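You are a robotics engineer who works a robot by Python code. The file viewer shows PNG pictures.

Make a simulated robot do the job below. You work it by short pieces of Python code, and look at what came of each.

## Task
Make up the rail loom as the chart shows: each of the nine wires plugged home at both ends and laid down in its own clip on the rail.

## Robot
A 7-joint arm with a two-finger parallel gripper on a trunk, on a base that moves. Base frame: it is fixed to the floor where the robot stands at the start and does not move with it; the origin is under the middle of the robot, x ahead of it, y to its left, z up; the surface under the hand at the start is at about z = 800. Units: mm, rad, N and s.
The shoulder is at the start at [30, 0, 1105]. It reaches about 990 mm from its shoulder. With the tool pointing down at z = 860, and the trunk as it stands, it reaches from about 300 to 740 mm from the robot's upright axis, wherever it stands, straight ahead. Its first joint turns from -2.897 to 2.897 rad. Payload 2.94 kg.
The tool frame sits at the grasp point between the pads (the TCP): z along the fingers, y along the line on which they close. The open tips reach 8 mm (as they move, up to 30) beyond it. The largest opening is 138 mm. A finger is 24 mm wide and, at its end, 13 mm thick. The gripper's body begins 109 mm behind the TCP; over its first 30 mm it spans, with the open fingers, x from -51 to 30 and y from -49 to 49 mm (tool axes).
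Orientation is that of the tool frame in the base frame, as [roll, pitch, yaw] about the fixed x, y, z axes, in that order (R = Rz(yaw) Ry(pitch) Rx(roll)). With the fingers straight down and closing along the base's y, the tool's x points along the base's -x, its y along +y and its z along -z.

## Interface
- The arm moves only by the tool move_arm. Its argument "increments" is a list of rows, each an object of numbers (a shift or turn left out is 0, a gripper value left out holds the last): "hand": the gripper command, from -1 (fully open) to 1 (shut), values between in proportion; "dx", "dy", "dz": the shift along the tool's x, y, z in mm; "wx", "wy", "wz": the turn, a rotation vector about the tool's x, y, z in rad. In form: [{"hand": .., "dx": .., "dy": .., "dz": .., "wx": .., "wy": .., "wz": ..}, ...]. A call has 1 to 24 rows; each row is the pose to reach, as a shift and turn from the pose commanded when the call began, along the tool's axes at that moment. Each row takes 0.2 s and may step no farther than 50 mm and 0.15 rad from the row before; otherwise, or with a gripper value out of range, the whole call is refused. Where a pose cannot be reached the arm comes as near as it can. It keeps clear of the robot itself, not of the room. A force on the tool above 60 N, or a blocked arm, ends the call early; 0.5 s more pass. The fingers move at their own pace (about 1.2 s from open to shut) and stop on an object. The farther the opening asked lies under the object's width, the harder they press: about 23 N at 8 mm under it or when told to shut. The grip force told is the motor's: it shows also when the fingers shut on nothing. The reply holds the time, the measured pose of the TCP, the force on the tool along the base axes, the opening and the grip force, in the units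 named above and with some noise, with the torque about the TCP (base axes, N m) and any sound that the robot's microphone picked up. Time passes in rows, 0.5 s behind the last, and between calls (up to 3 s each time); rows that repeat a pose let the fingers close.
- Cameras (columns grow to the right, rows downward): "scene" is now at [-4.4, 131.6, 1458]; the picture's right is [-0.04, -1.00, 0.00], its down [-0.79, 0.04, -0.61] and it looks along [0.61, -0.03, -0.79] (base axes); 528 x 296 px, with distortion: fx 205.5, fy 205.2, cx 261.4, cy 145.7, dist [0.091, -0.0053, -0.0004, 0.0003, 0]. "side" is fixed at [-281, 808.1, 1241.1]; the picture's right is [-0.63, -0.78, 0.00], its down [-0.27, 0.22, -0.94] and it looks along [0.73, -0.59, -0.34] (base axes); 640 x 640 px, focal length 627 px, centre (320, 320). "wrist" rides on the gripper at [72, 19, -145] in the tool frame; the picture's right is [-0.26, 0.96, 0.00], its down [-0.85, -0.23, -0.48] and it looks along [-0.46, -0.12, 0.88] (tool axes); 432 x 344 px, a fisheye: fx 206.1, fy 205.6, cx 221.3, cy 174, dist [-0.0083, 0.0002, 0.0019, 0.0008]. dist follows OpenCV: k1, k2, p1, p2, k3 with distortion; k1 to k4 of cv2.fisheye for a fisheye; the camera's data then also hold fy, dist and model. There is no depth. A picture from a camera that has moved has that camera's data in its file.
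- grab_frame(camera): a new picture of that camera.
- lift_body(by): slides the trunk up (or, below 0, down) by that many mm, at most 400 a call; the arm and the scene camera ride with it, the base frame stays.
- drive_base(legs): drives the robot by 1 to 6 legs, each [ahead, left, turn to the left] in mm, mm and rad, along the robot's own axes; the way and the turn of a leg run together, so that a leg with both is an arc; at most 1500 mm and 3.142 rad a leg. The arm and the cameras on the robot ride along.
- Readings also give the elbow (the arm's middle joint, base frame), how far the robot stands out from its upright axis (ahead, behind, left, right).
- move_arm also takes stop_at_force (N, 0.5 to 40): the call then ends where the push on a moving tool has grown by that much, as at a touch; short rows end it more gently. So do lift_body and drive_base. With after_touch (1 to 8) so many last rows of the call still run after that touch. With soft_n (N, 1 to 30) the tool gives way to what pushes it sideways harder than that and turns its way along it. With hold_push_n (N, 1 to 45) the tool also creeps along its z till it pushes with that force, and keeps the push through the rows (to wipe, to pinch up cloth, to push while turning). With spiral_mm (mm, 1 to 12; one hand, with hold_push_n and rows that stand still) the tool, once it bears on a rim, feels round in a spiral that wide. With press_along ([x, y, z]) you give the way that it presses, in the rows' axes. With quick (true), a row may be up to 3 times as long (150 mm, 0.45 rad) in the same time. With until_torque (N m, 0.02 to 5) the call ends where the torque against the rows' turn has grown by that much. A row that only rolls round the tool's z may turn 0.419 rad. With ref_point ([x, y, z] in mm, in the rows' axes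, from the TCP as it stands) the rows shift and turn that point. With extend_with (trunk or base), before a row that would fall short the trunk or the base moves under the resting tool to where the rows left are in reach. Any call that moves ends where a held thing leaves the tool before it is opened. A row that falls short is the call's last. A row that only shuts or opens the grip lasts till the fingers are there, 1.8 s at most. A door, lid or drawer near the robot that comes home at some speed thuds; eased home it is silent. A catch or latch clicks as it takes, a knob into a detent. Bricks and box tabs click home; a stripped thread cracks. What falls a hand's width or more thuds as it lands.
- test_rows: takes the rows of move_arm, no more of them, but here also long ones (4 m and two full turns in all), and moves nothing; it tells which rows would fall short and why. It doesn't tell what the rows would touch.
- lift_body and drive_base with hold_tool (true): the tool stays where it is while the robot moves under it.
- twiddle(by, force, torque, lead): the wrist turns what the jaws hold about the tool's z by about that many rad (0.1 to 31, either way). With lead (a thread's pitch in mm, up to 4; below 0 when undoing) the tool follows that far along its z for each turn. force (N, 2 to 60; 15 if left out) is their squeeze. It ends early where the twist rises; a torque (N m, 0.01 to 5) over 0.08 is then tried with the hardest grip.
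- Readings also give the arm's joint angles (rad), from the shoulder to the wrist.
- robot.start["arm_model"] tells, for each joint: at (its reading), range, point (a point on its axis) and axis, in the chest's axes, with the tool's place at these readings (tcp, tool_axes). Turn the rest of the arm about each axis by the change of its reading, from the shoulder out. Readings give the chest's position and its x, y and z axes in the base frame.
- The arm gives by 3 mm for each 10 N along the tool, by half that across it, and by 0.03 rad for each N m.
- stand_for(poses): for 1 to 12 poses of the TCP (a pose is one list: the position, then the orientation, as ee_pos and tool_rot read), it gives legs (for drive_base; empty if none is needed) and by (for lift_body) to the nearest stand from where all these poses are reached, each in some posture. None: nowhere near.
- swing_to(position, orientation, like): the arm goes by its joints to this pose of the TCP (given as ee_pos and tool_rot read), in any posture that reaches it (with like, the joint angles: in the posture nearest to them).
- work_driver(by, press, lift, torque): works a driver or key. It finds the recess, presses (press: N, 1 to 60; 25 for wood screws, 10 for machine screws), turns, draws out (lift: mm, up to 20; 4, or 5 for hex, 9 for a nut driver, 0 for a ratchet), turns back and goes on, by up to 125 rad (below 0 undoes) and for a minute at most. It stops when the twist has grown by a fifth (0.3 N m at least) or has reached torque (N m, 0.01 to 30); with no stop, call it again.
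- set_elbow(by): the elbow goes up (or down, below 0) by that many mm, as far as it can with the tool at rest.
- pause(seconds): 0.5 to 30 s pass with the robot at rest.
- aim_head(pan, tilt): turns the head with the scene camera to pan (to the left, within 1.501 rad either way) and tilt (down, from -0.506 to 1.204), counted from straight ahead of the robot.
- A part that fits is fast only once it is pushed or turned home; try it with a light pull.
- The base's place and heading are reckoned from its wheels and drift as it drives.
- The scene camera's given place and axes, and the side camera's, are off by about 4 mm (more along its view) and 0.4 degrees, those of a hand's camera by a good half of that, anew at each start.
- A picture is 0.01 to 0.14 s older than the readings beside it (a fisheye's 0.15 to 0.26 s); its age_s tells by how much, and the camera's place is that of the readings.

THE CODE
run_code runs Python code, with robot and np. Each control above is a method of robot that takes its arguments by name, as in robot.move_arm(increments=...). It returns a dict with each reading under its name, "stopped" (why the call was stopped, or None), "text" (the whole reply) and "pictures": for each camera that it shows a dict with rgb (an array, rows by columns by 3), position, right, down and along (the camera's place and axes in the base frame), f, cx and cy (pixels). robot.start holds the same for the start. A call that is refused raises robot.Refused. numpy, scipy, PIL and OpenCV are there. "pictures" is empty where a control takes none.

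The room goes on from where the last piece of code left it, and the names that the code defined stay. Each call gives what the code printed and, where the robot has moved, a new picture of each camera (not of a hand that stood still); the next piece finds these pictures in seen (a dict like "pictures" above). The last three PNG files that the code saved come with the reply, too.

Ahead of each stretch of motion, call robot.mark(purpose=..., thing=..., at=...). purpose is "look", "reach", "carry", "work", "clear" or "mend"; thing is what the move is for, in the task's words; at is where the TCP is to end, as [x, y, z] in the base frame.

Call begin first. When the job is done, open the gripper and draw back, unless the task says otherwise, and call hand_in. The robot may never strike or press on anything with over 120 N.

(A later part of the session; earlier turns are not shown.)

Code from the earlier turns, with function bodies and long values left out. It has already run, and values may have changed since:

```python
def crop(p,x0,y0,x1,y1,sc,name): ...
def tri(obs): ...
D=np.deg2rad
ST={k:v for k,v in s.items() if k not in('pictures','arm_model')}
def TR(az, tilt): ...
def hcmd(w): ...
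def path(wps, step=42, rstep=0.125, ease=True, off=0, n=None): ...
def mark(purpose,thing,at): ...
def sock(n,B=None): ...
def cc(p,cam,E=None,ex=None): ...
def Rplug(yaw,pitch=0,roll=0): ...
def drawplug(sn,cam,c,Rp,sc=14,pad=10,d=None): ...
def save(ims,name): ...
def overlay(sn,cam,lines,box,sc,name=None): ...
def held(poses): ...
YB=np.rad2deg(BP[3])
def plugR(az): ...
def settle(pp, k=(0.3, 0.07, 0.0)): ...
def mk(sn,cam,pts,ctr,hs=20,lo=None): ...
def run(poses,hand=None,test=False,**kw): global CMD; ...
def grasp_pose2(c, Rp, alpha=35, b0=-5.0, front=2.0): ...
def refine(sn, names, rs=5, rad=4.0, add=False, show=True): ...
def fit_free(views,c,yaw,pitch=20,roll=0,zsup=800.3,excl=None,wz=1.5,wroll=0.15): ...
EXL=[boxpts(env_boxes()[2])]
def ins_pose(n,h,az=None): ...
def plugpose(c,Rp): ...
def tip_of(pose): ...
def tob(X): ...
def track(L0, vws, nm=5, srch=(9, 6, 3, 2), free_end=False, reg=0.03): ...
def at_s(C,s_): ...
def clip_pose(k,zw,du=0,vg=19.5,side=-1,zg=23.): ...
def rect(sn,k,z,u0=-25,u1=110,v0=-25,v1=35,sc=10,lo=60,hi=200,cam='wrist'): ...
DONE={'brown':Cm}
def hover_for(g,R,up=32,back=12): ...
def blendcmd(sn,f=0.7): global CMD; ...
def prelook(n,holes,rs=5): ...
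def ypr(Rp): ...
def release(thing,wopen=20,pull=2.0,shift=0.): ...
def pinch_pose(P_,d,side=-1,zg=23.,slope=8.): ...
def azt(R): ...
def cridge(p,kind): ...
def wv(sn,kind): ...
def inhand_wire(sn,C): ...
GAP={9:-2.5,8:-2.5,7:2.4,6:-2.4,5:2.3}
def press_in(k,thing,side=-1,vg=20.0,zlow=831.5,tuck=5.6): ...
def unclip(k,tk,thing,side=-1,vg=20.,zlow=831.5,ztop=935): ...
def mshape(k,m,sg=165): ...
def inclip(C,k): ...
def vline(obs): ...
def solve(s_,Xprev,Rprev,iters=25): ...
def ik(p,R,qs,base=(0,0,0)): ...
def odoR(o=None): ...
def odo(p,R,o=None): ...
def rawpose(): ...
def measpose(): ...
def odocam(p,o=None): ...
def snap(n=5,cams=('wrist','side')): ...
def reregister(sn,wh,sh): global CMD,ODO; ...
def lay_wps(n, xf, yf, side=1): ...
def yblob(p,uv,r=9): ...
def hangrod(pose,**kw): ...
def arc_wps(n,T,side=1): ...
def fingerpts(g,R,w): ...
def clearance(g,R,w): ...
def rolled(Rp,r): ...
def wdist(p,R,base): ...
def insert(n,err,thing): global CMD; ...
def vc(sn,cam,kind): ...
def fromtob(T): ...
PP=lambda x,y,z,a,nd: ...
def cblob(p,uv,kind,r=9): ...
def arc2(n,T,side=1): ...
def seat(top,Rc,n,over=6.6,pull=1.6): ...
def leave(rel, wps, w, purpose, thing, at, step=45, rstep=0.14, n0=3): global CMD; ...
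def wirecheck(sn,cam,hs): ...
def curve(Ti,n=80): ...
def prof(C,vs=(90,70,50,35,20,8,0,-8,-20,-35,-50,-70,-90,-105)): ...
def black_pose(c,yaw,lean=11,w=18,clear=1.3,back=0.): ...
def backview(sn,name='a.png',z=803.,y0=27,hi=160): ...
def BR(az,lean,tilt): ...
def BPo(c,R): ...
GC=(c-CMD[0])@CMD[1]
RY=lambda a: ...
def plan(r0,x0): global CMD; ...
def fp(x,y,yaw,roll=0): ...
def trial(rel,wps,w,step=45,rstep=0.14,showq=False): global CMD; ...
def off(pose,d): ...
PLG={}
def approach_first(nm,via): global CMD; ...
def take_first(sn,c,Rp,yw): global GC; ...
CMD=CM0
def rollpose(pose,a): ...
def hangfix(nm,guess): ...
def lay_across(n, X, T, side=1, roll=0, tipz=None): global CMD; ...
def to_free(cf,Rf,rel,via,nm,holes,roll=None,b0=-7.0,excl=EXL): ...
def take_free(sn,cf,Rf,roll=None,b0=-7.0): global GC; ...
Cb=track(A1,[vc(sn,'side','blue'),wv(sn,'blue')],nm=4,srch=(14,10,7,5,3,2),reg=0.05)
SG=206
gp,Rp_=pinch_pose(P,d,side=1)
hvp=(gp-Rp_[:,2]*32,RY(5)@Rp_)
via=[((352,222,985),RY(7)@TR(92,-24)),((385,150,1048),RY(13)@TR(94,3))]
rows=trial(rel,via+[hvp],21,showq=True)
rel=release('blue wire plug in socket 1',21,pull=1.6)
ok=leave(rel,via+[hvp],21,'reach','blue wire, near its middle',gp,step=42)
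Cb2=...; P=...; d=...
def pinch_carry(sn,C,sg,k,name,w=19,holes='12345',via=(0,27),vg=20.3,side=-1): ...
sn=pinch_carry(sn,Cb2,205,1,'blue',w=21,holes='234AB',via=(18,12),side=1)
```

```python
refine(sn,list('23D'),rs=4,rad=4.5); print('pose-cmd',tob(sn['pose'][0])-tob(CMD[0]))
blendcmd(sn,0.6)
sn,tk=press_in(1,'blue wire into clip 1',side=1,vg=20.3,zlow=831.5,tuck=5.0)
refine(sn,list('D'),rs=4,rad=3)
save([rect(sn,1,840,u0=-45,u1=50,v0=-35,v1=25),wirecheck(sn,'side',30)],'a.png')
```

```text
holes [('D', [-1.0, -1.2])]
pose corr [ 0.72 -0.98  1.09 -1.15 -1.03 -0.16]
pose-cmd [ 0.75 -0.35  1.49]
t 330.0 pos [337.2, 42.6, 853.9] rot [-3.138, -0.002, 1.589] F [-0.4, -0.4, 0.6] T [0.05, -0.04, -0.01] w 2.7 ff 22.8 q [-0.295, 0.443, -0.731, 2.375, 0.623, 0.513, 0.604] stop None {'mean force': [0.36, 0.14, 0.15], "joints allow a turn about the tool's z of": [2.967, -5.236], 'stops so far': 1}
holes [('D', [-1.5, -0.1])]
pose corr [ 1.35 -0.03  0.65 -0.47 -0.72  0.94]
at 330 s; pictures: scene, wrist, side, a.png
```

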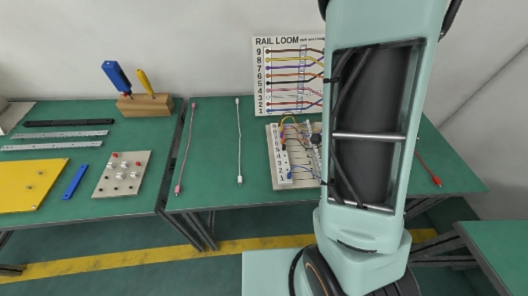

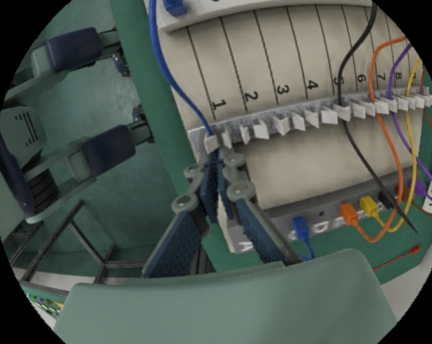

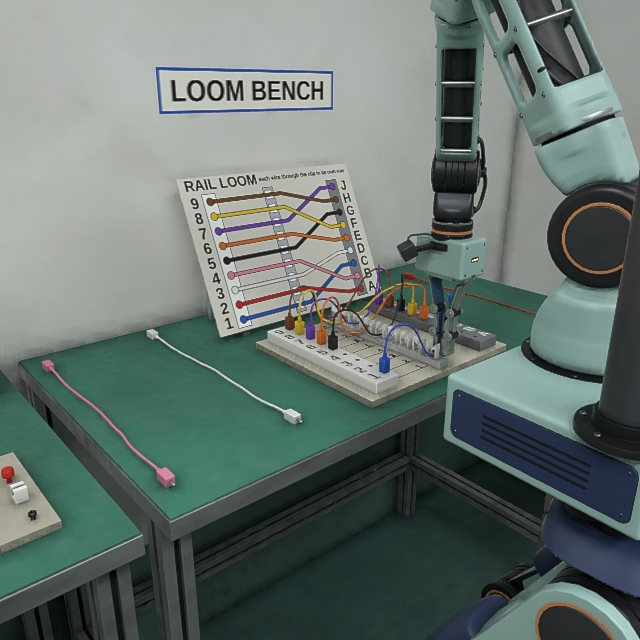

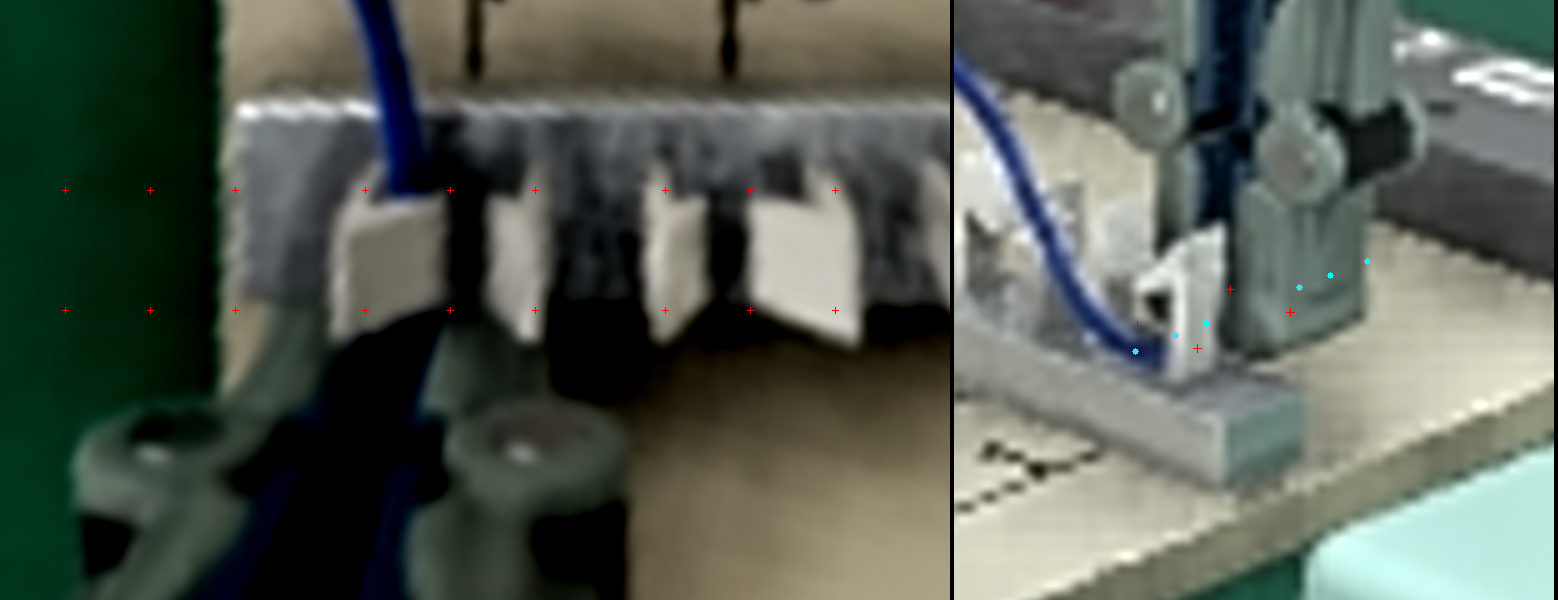

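```python
sn=unclip(1,tk,'blue wire in clip 1',side=1,vg=20.3)
refine(sn,list('234D'),rs=4,rad=3.5)
L=curve([(0,114.8,855),(-1,113,880),(-4,98,904),(-8,74,900),(-9,50,865),(-7,28,840),(-5,5,833),(-3,-12,838),(8,-35,860),(26,-58,888),(45,-84,902),(57,-106,893),(60,-114,872),(60,-114.8,855)])
Cm=track(L,[vc(sn,'side','blue'),wv(sn,'blue')],nm=10,srch=(10,7,5,3,2)); inclip(Cm,1); prof(Cm)
save([rect(sn,1,840,u0=-30,u1=140,v0=-30,v1=30,sc=9)],'a.png')
save([overlay(sn,'side',[Cm],(350,270,480,390),5),overlay(sn,'wrist',[Cm],(140,0,330,270),2)],'b.png')
```

```text
t 332.4 pos [343.5, 43.1, 958.3] rot [-3.138, -0.002, 1.589] F [0.4, 0.5, 1.1] T [0.02, -0.01, 0.01] w 17.4 ff 0.0 q [-0.606, 0.168, -1.028, 2.29, 0.204, 0.78, 0.988] stop None {"joints allow a turn about the tool's z of": [2.967, -4.014], 'stops so far': 1}
holes [('2', [-0.7, -0.7]), ('3', [-0.3, -0.6]), ('4', [-0.2, -0.8]), ('D', [-0.2, 0.2])]
pose corr [ 0.57 -0.59 -1.29 -1.04  0.22  0.93]
length 388 top 910, med res 0.06
clip 1 (du,z) at v=+5,0,-5: [(-5.9, 830.2), (-5.0, 828.7), (-3.9, 827.8)]
[(90, [-5.0, 910.0]), (70, [-9.0, 907.0]), (50, [-11.0, 888.0]), (35, [-12.0, 863.0]), (20, [-9.0, 841.0]), (8, [-7.0, 832.0]), (0, [-5.0, 829.0]), (-8, [-3.0, 828.0]), (-20, [1.0, 829.0]), (-35, [8.0, 839.0]), (-50, [17.0, 868.0]), (-70, [42.0, 894.0]), (-90, [54.0, 896.0]), (-105, [58.0, 888.0])]
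at 332 s; pictures: scene, wrist, side, a.png, b.png
```

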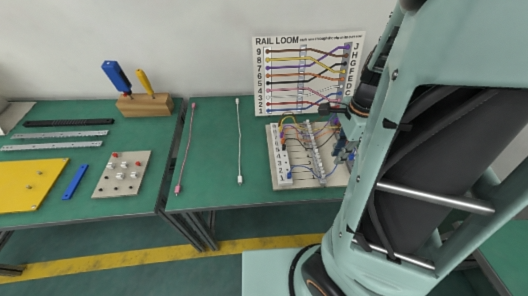

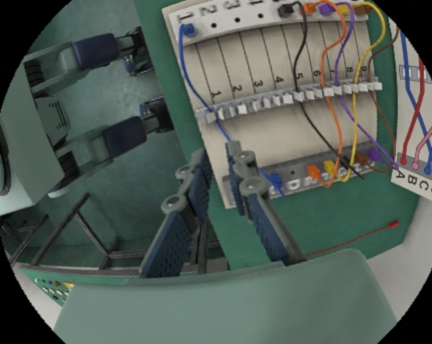

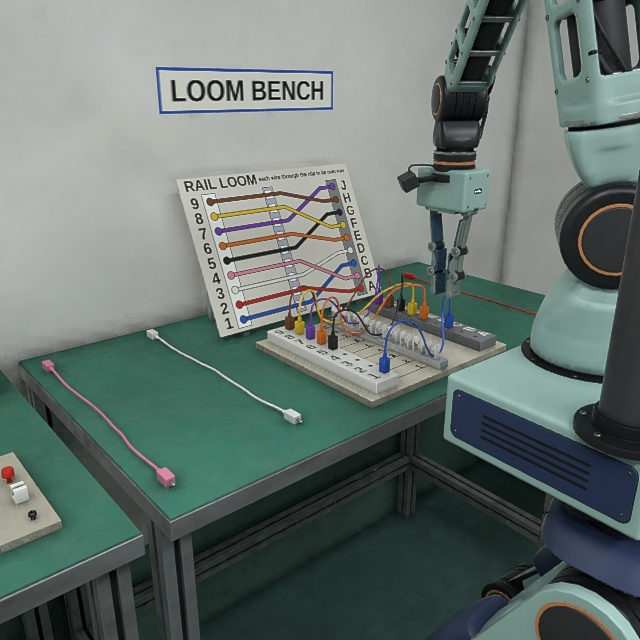

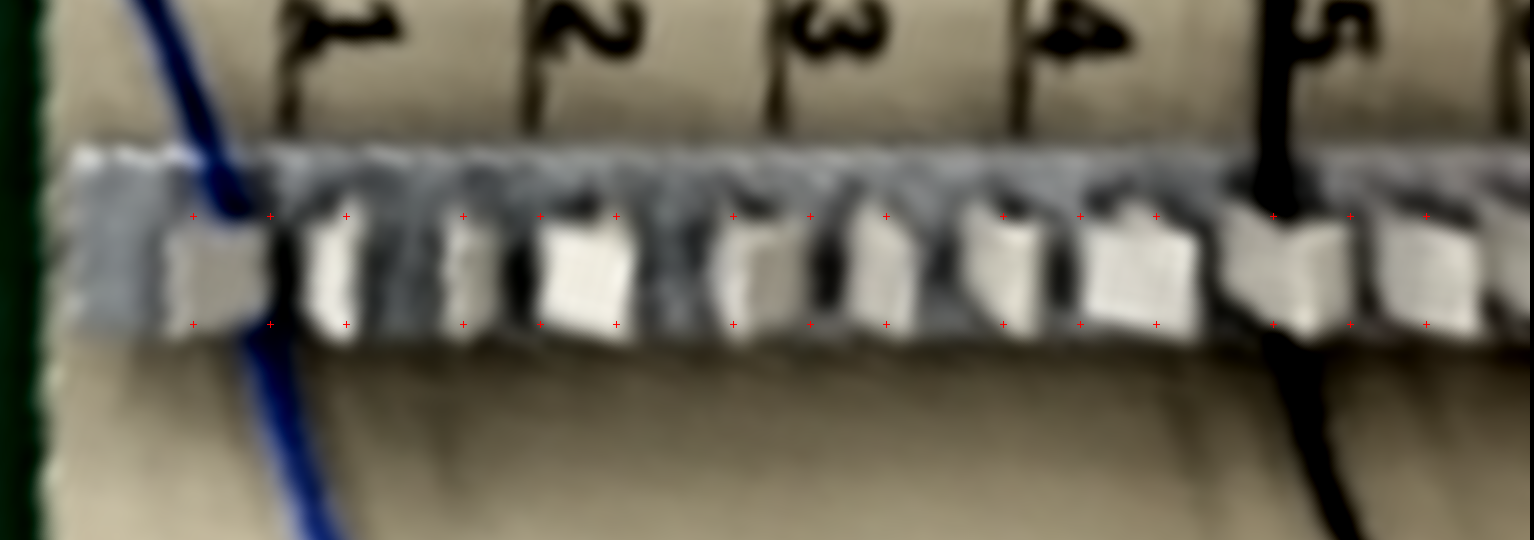

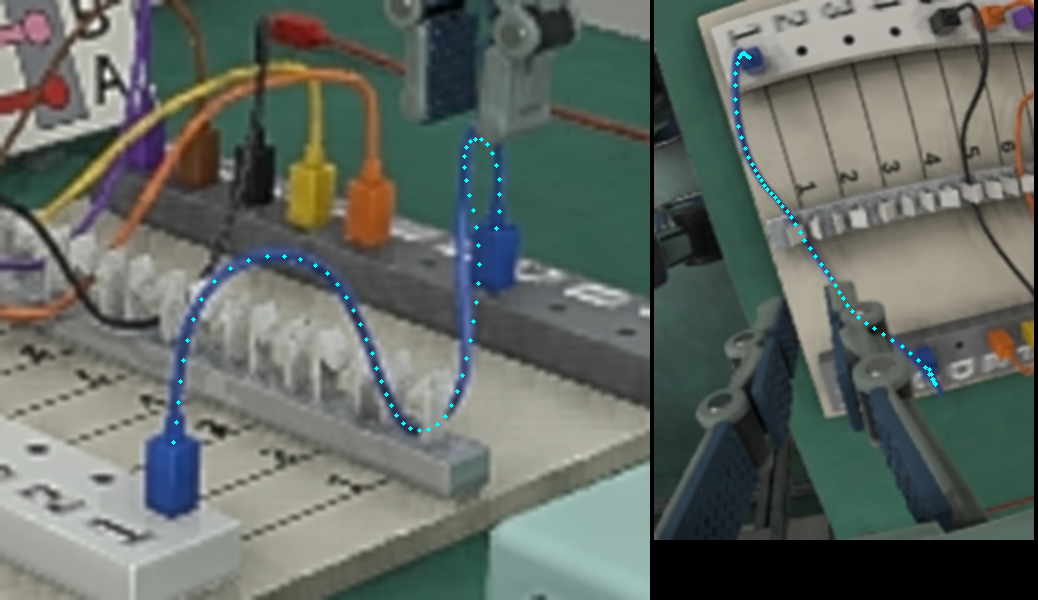

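```python
DONE['blue']=Cm
PLG['pink']=(PLG['pink'][0]+[-0.5,1.5,0],PLG['pink'][1],181.3)
blendcmd(sn)
res_=approach_first('pink',[((395,200,988),TR(120,13)),((398,480,925),TR(170,44))])
```

```text
18 every row is in reach
t 336.1 pos [357.6, 552.0, 858.8] rot [-3.138, -0.957, -3.119] F [0.2, 0.0, 0.4] T [-0.02, 0.03, -0.03] w 21.9 ff 0.1 q [-0.695, 1.316, -0.166, 0.784, 0.639, 1.904, 0.487] stop None {'mean force': [0.18, 0.24, -0.32], "joints allow a turn about the tool's z of": [2.618, -3.84], 'stops so far': 1}
read-cmd [-1.54 -0.31 -2.38]
plug [331.15 549.34 806.3 ] yaw 181.6 pitch 0.0 roll 0.0 rms 4.0
at 336 s; pictures: scene, wrist, side, a.png
```

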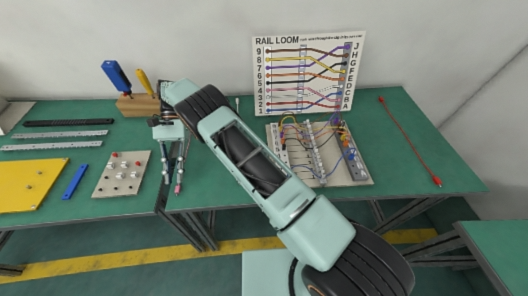

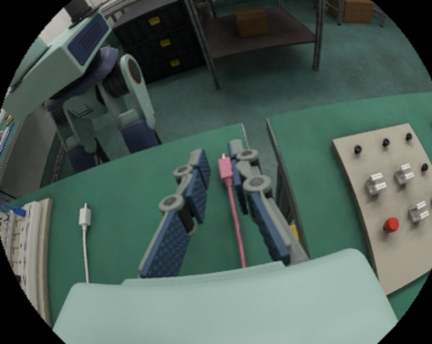

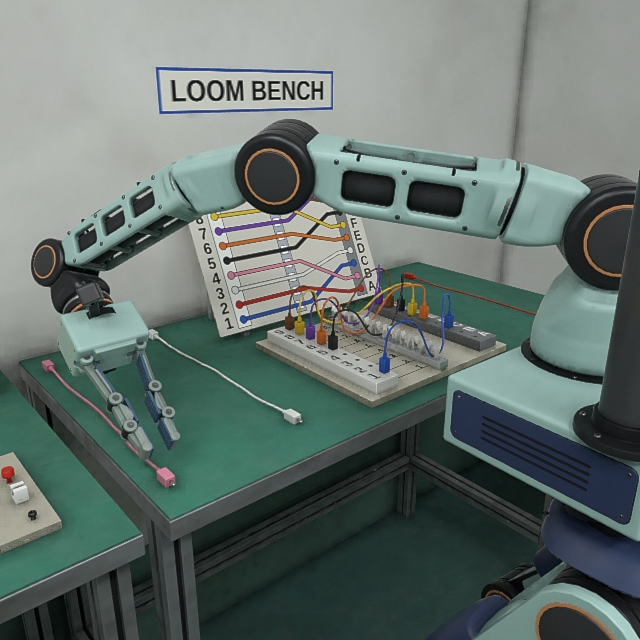

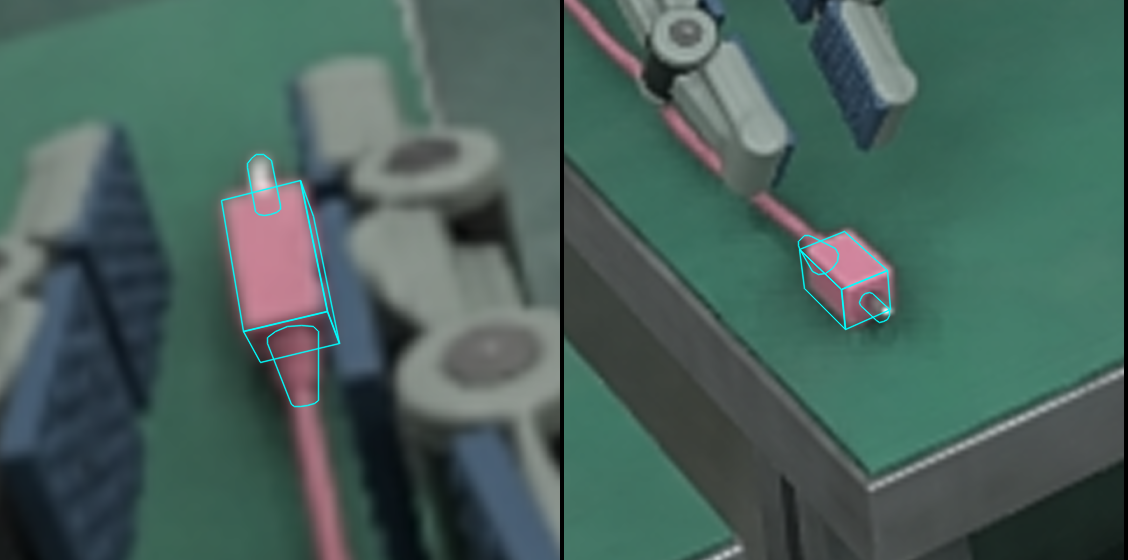

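```python
sn,c,Rp,yw=res_
sn['pose']=(sn['pose'][0]+[0,0,0.8],sn['pose'][1]); c=c+[-0.5,0,0]
sn,c=take_first(sn,c,Rp,yw)
import shutil; shutil.copy('a.png','b.png')
if 12<ST['width']<14.5:
    GC[1]=0.25
    T=(412,319)
    hang,_=arc_wps('B',T); hang=rollpose(off(hang,(6,-6,8)),6)
    w1=[PP(341,548,870,182,12),PP(370,540,1020,183,40),PP(400,520,1138,187,54),PP(420,395,1158,222,55),hang]
    ppL=settle(path(w1,step=45,rstep=0.13))
    t_=run(ppL,hand=1.0,test=True); print(t_)
    if t_.startswith('every'):
        mark('carry','pink wire plug to socket B',ins_pose('B',14.5)[0])
        run(ppL,hand=1.0)
        X,s2=hangfix('pink',np.array([*T,830.]))
```

```text
t 337.8 pos [350.5, 554.3, 827.6] rot [-3.138, -0.957, -3.119] F [-0.3, -0.9, 0.4] T [0.01, 0.01, -0.01] w 13.3 ff 23.1 q [-0.71, 1.361, -0.192, 0.789, 0.663, 1.866, 0.457] stop None {"joints allow a turn about the tool's z of": [2.618, -3.84], 'stops so far': 1}
pose-cmd [-0.85  2.04  0.16]
GC [-5.48 -1.45 29.18] alpha 35.08206648117559
every row is in reach
t 342.5 pos [411.2, 205.4, 1184.2] rot [3.039, -0.009, -1.663] F [0.2, -0.2, -0.2] T [0.01, -0.01, 0.0] w 13.3 ff 22.6 q [-0.592, 0.077, -0.513, 1.616, 0.044, 1.564, -1.403] stop None {"joints allow a turn about the tool's z of": [4.363, -1.571], 'stops so far': 1}
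free plug [368.96 331.34 880.37] [-1.36 -0.8   2.18  2.96]
at 344 s; pictures: scene, wrist, side, b.png, a.png
```

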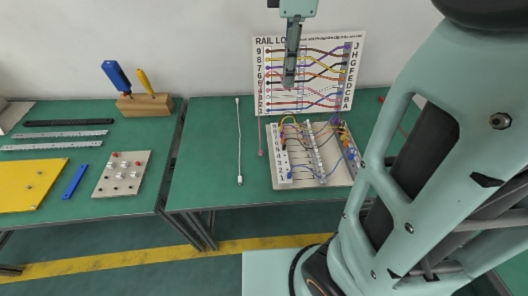

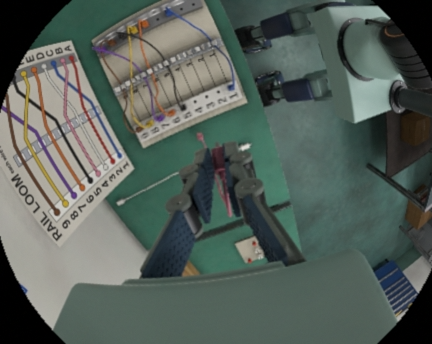

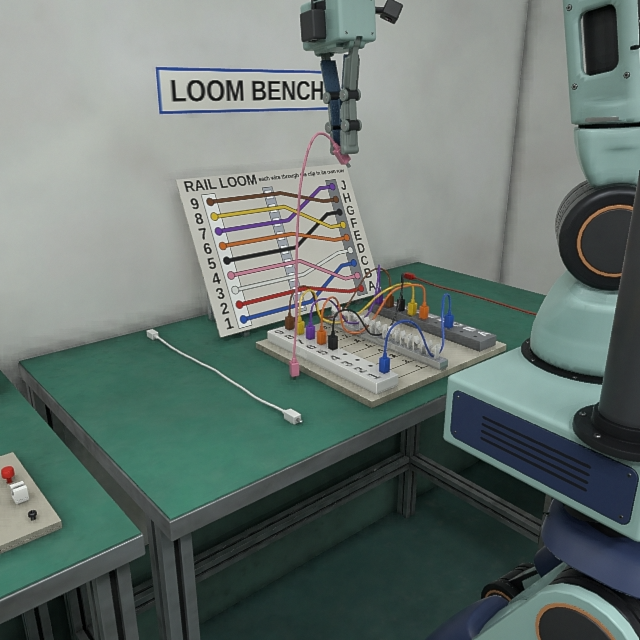

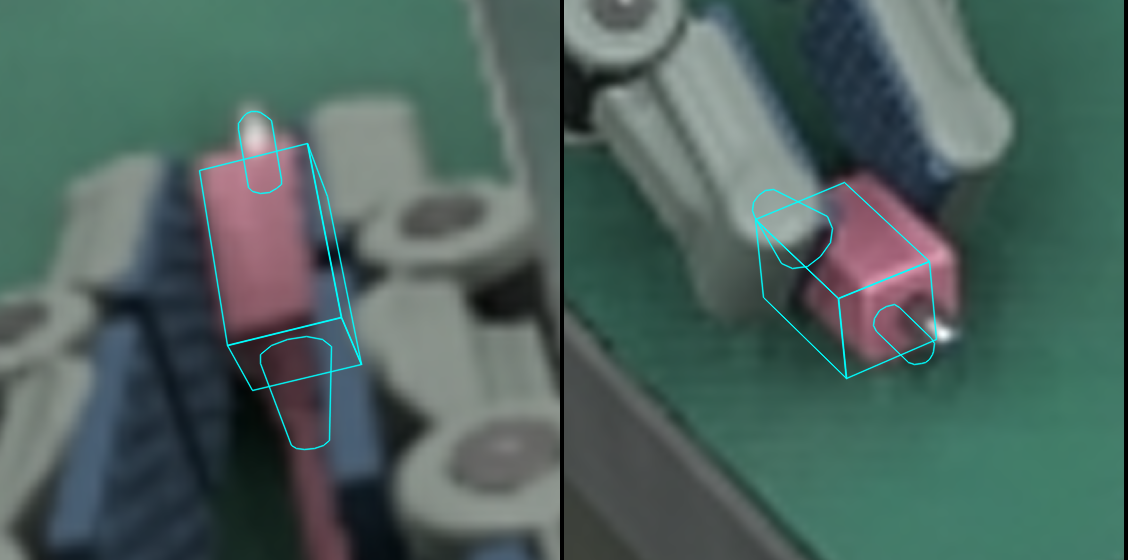

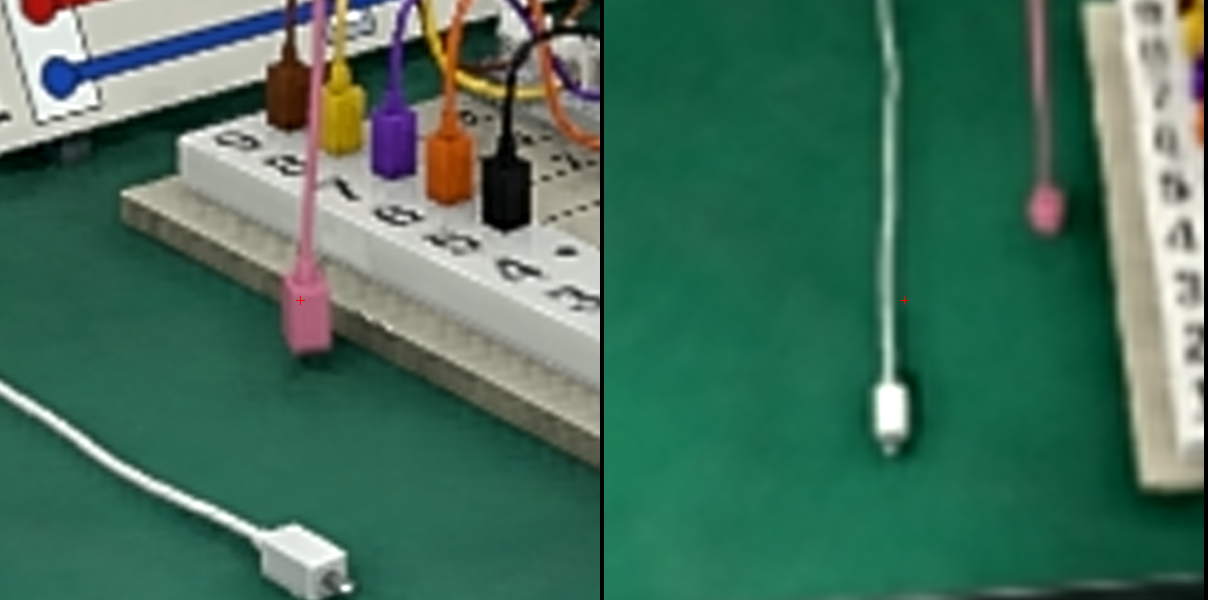

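```python
s2=snap(6,cams=('side','scene')); pcs=[cc(s2[k],k) for k in('side','scene')]
u1=cblob(s2['side'],(294,369),'pink',10); u2=cblob(s2['scene'],(260,153),'pink',5)
X,e=tri([(pcs[0],u1),(pcs[1],u2)]); print(X,e,held([CMD])[0][0])
save([mk(s2,'side',[X],X,60),mk(s2,'scene',[X],X,40)],'a.png')
```

```text
[431.56 271.87 827.27] [-0.04 -0.02  0.07  0.09] [ 408.14  209.47 1155.  ]
at 347 s; pictures: a.png
```

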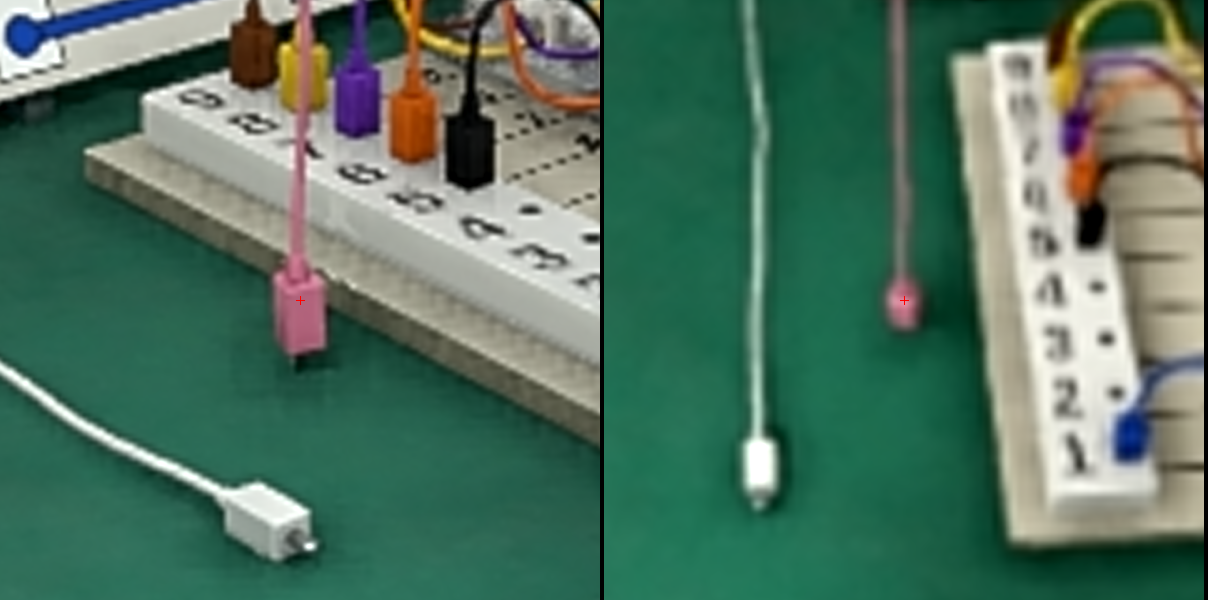

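```python
def lay_across(n,X,T,side=1,roll=0):
    global CMD
    c_,R_=held([CMD])[0]; dxy=np.array([T[0]-X[0],T[1]-X[1],0]); gap=X[2]-21.4-800
    w2=arc2(n,T,side); h2=held(w2); t=(sock(n)-[T[0],T[1],0])*[1,1,0]; t/=np.linalg.norm(t)
    c1=c_+dxy+[0,0,7-gap]; lat=(c1-[T[0],T[1],0])*[1,1,0]; lat-=t*(lat@t)
    c2=c1+t*20-[0,0,21]
    w=[plugpose(c1,R_),plugpose(c2,R_),plugpose(h2[1][0]+lat*0.6,RY(roll*0.6)@h2[1][1]),plugpose(h2[2][0]+lat*0.25,RY(roll*0.25)@h2[2][1])]+w2[3:]
    print([held([x])[0][0].round(0).tolist() for x in w])
    pp=[]; CM0=CMD
    if np.linalg.norm(dxy)>4:
        pp=settle(path(w[:1],step=12,rstep=0.09),(0.2,0.,0.)); CMD=w[0]
    pp2=settle(path(w[1:],step=38,rstep=0.12)); CMD=CM0
    return pp,pp2
X[2]=825.0
pp,pp2=lay_across('B',X,(414,319),roll=6)
t_=run(pp+pp2,hand=1.0,test=True); print(len(pp+pp2),t_)
if t_.startswith('every'):
    r=run(pp+pp2,hand=1.0)
    if not r['stopped']: sn,err=prelook('B',list('ABD'))
```

```text
[[391.0, 257.0, 1158.0], [389.0, 237.0, 1137.0], [384.0, 121.0, 1093.0], [383.0, 49.0, 1032.0], [381.0, -9.0, 948.0], [377.0, -54.0, 890.0], [377.0, -54.0, 858.0]]
24 every row is in reach
t 352.3 pos [376.4, -74.7, 880.0] rot [3.138, 0.611, -1.548] F [-0.3, 0.4, 0.2] T [0.0, 0.0, 0.02] w 13.3 ff 23.2 q [0.464, 0.815, -0.522, 1.682, 0.712, 1.382, -2.918] stop None {"joints allow a turn about the tool's z of": [6.283, -1.571], 'stops so far': 1}
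holes [('A', [1.8, -0.2]), ('B', [1.6, 0.3]), ('D', [1.8, -0.5])]
pose corr [ 1.59 -0.64  0.15 -0.18 -1.88 -0.13]
tip-sock seen [ 1.51 -2.7   5.54] cmd [0.  0.  4.5] read [-0.16 -2.05  5.4 ]
at 352 s; pictures: scene, wrist, side, a.png
```

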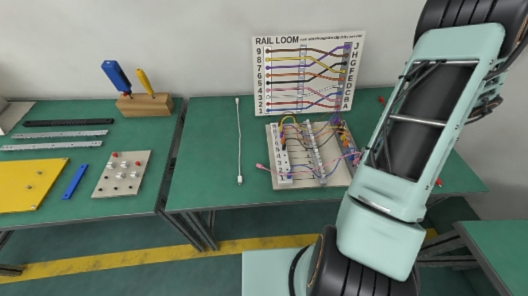

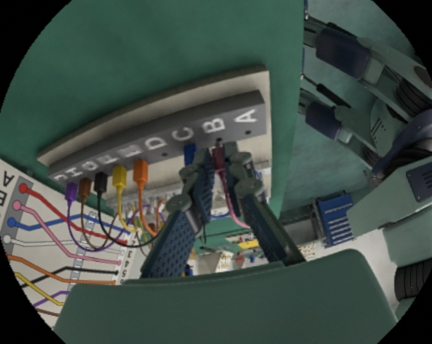

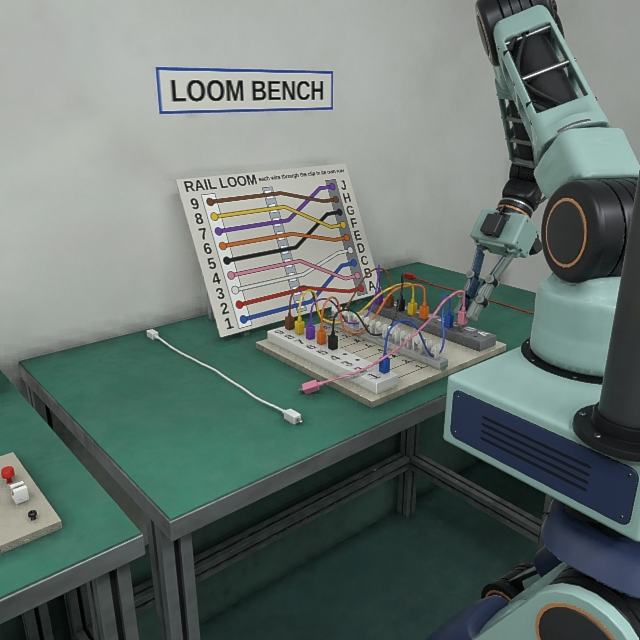

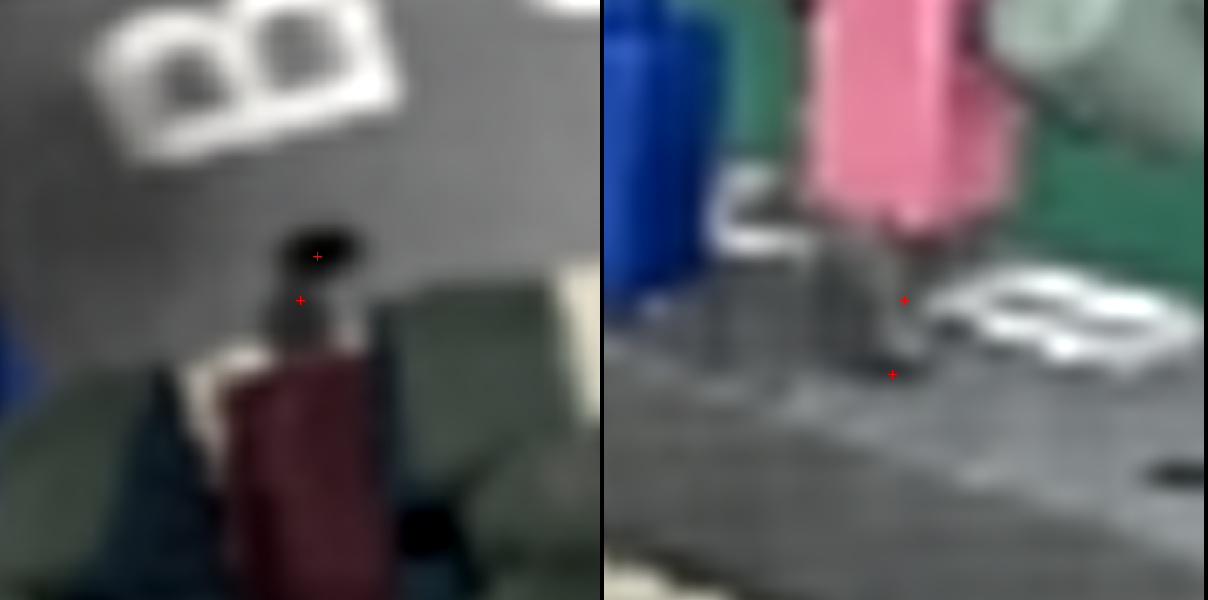

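```python
sn=snap(12); refine(sn,list('AD'))
ch,Rh=held([sn['pose']])[0]; print(tip_of(sn['pose'])-sock('B'))
save([drawplug(sn,'wrist',ch,Rh,pad=10),drawplug(sn,'side',ch,Rh,pad=9),drawplug(sn,'side',sock('C')+[0,0,11.4],plugR(-90+YB),pad=9)],'a.png')
```

```text
holes [('A', [1.8, -0.2]), ('D', [1.8, -0.5])]
pose corr [ 1.78 -0.47  0.25 -0.11 -1.37 -0.11]
[ 1.67 -2.53  5.64]
at 352 s; pictures: a.png
```

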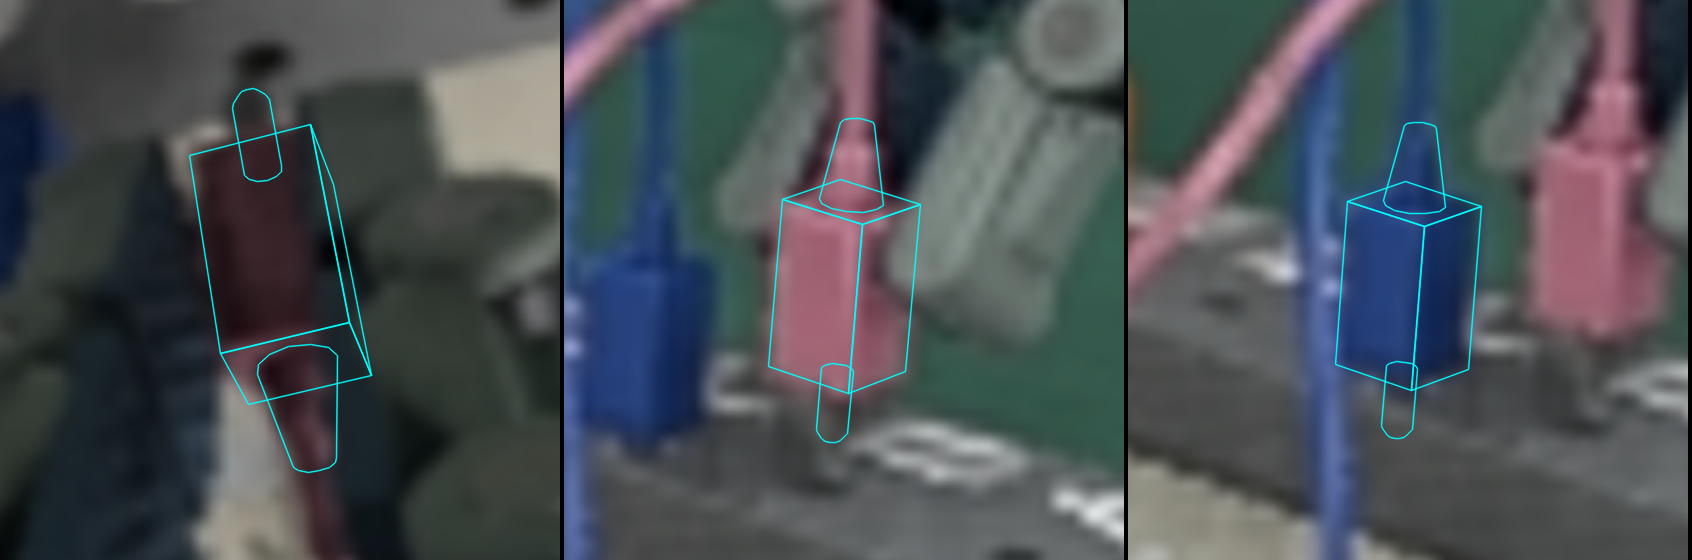

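```python
err=tip_of(sn['pose'])-sock('B')+np.array([0,-0.1,-0.7])
top,Rc,ok=insert('B',err,'pink wire plug into socket B')
if ok: print(seat(top,Rc,'B'))
sn=snap(8,cams=('side','scene'))
u1=cblob(sn['side'],(309,386),'pink',10); u2=cblob(sn['scene'],(259,166),'pink',5)
X,e=tri([(cc(sn['side'],'side'),u1),(cc(sn['scene'],'scene'),u2)]); print(X,e)
for r0 in (20,-25):
    cf,Rf=fit_free([(sn,'side'),(sn,'scene')],X,65,20,r0,excl=EXL,wroll=0.02)
save([drawplug(sn,'side',cf,Rf,pad=18),drawplug(sn,'scene',cf,Rf,pad=14)],'a.png')
crop(sn['side'],280,270,490,410,5,'b.png'); crop(sn['scene'],240,110,370,200,8,'c.png')
```

```text
t 353.5 pos [376.0, -72.1, 872.5] rot [3.139, 0.616, -1.546] F [-1.9, -0.7, 3.8] T [0.07, 0.02, 0.02] w 13.3 ff 22.9 q [0.511, 0.81, -0.45, 1.695, 0.681, 1.34, -2.899] stop None {"joints allow a turn about the tool's z of": [6.283, -1.571], 'stops so far': 1}
depth (read) 2.6
t 354.6 pos [375.4, -71.8, 866.6] rot [3.14, 0.625, -1.544] F [-3.0, -1.9, 20.9] T [0.43, 0.09, 0.04] w 13.3 ff 22.7 q [0.524, 0.833, -0.44, 1.679, 0.686, 1.344, -2.906] stop None {"joints allow a turn about the tool's z of": [6.283, -1.571], 'heard': 'snap', 'stops so far': 1}
t 355.5 pos [374.7, -71.4, 866.1] rot [3.133, 0.608, -1.547] F [-2.0, 0.4, -4.0] T [-0.09, 0.09, 0.02] w 13.3 ff 22.7 q [0.513, 0.817, -0.443, 1.696, 0.679, 1.326, -2.897] stop None {'mean force': [-2.62, -0.18, -4.67], "joints allow a turn about the tool's z of": [6.283, -1.571], 'stops so far': 1}
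zs -8.7
True
[403.09 269.06 811.58] [ 0.12  0.07 -0.2  -0.27]
plug [403.89 269.68 810.99] yaw 40.2 pitch 22.6 roll -3.5 low 800.8 rms 4.4
plug [404.93 268.97 810.47] yaw 71.3 pitch 7.6 roll -39.3 low 800.5 rms 5.3
at 356 s; pictures: scene, wrist, side, a.png, b.png, c.png
```

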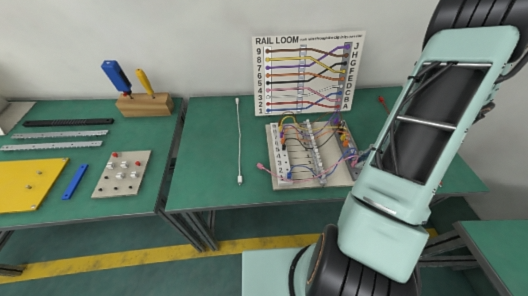

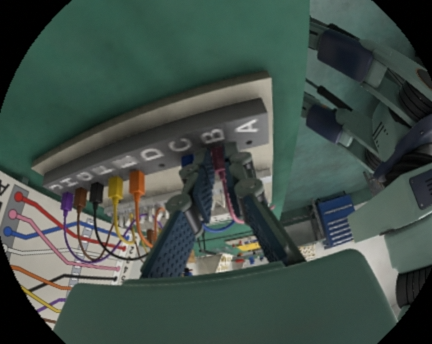

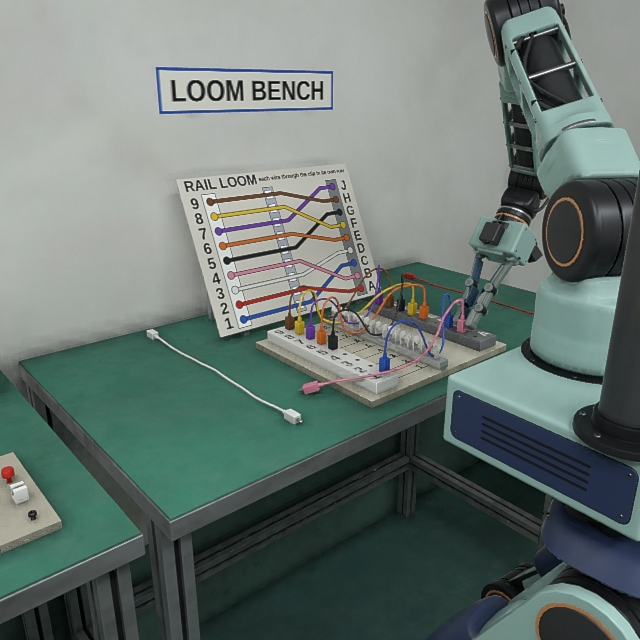

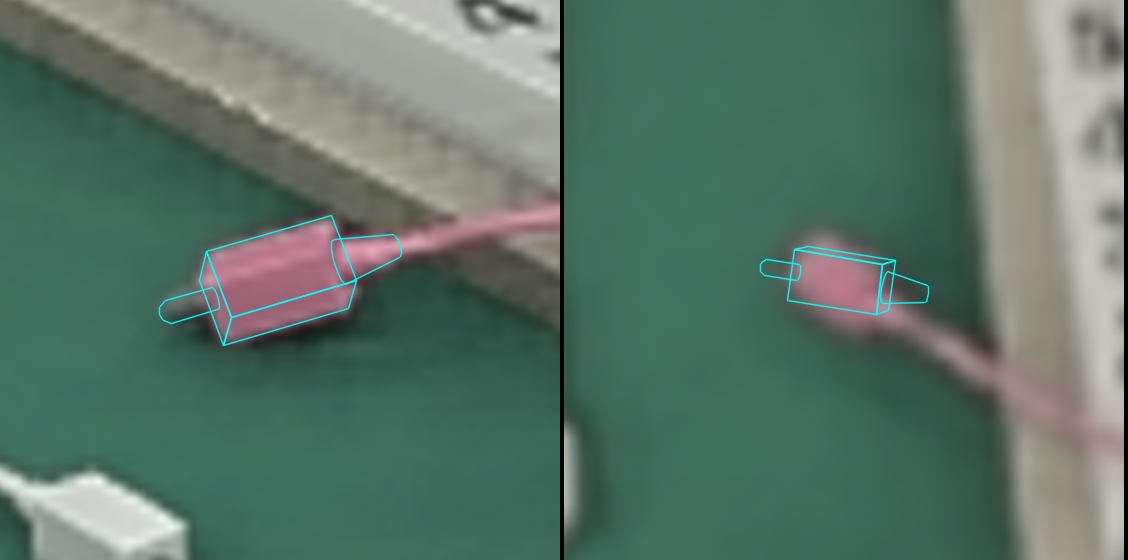

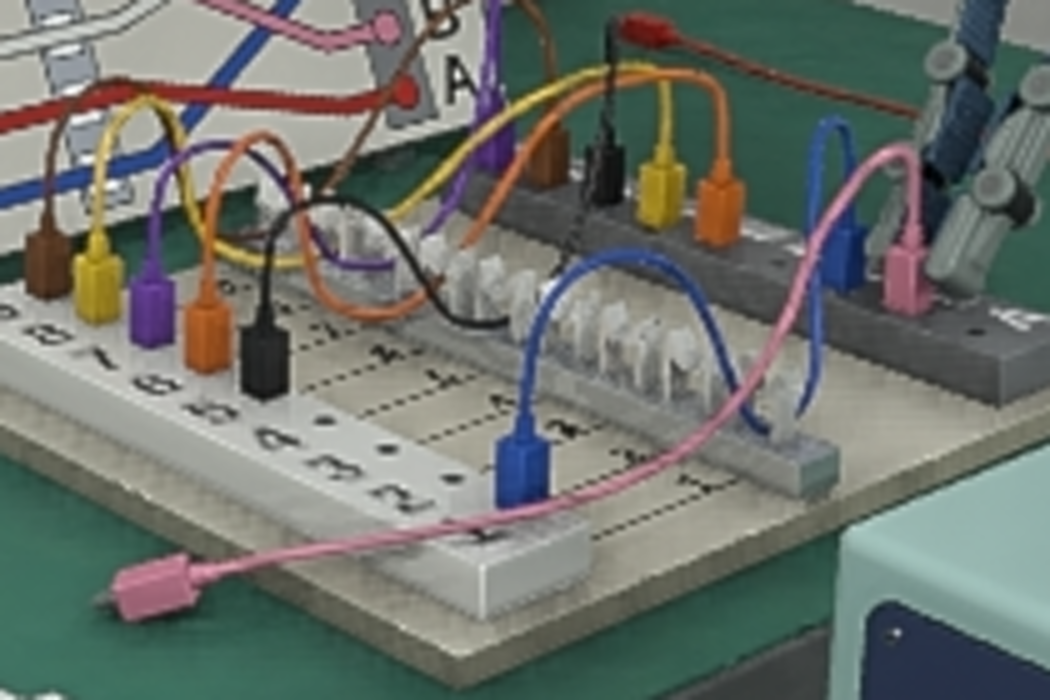

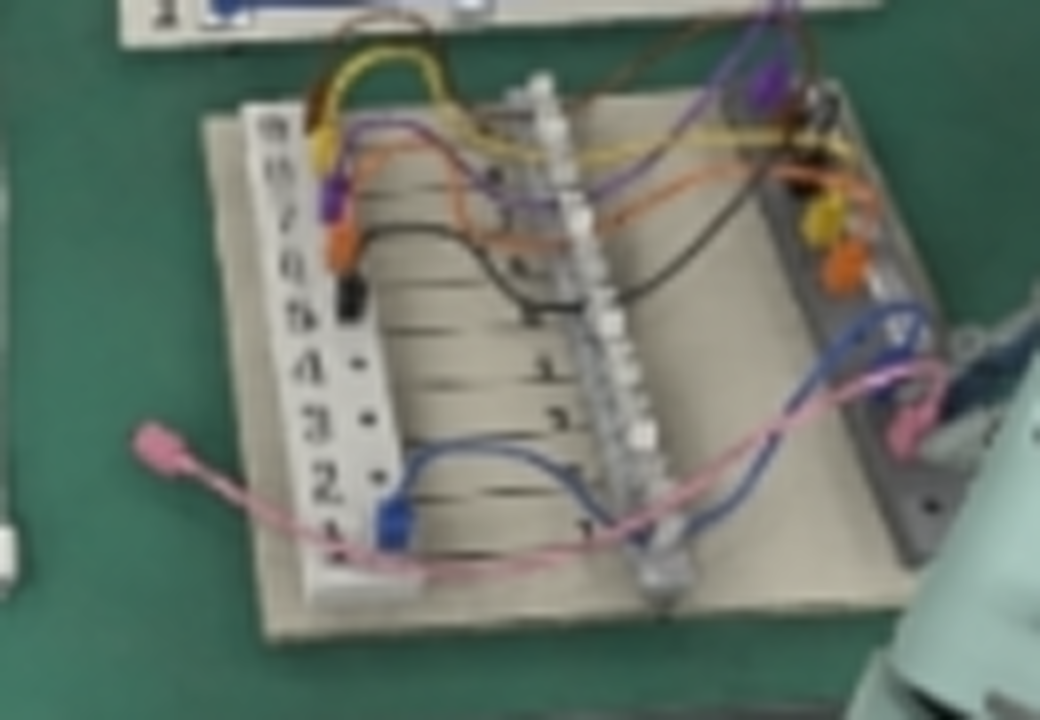

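```python
cf,Rf=fit_free([(sn,'side'),(sn,'scene')],X,45,20,0,excl=EXL,wroll=0.02)
save([drawplug(sn,'side',cf,Rf,pad=18),drawplug(sn,'scene',cf,Rf,pad=14)],'a.png')
y_,p_,r_=ypr(Rf)
Rp=Rplug(D(y_+9),D(p_),D(r_+10))
g,Rg=grasp_pose2(cf,Rp,b0=-6.5,front=2.4); hv=hover_for(g,Rg,30,12); print(g,fingerpts(g,Rg,27)[:,2].min(),wdist(g,Rg,(2,158)),wdist(*hv,(2,158)))
rel=release('pink wire plug in B',19,pull=1.6,shift=0.2)
via=[((388,-92,970),TR(-116,-19)),((428,55,1000),TR(-190,0)),((412,205,950),RY(6)@TR(-275,16))]
rows=trial(rel,via+[hv],27,showq=True)
trial(rel,via+[hv,(g,Rg)],27);
```

```text
plug [403.9  269.68 811.  ] yaw 40.2 pitch 22.5 roll -3.6 low 800.8 rms 4.4
[397.78 259.25 836.85] 804.1902243398595 287.0638008456929 281.03253882507596
[ 0.52  0.82 -0.44  1.7   0.68  1.33 -2.91] 0.0 | [ 0.55  0.77 -0.45  1.62  0.63  1.43 -2.86] 0.0 | [ 0.46  0.45 -0.46  1.85  0.57  1.14 -2.37] 0.0 | [ 0.27  0.3  -0.46  1.96  0.43  0.96 -1.61] 0.0 | [-0.01  0.21 -0.44  2.01  0.2   0.91 -0.64] 0.0 | [-0.17  0.24 -0.43  1.98  0.14  1.    0.11] 0.0 | [-0.23  0.28 -0.42  1.99  0.27  1.04  0.65] 0.0 | [-0.27  0.3  -0.41  2.07  0.44  0.97  1.13] 0.0 | [-0.26  0.28 -0.4   2.32  0.92  0.71  1.15] 0.0 | [-0.26  0.36 -0.39  2.53  1.62  0.63  0.74] 0.0 | [-0.26  0.36 -0.39  2.53  1.62  0.63  0.74] 0.0 | 
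39 would fall short: row 15, 16, 17 (row 15: joint 6, 7 at its end (1 is at the shoulder); short by 3.0 mm and 0.628 rad; another posture of the arm reaches the last pose; with extend_with the robot looks for a place from which the rows are in reach)
40 would fall short: row 15, 16, 17 (row 15: joint 6, 7 at its end (1 is at the shoulder); short by 2.0 mm and 0.471 rad; another posture of the arm reaches the last pose; with extend_with the robot looks for a place from which the rows are in reach)
at 356 s; pictures: scene, wrist, side, a.png
```

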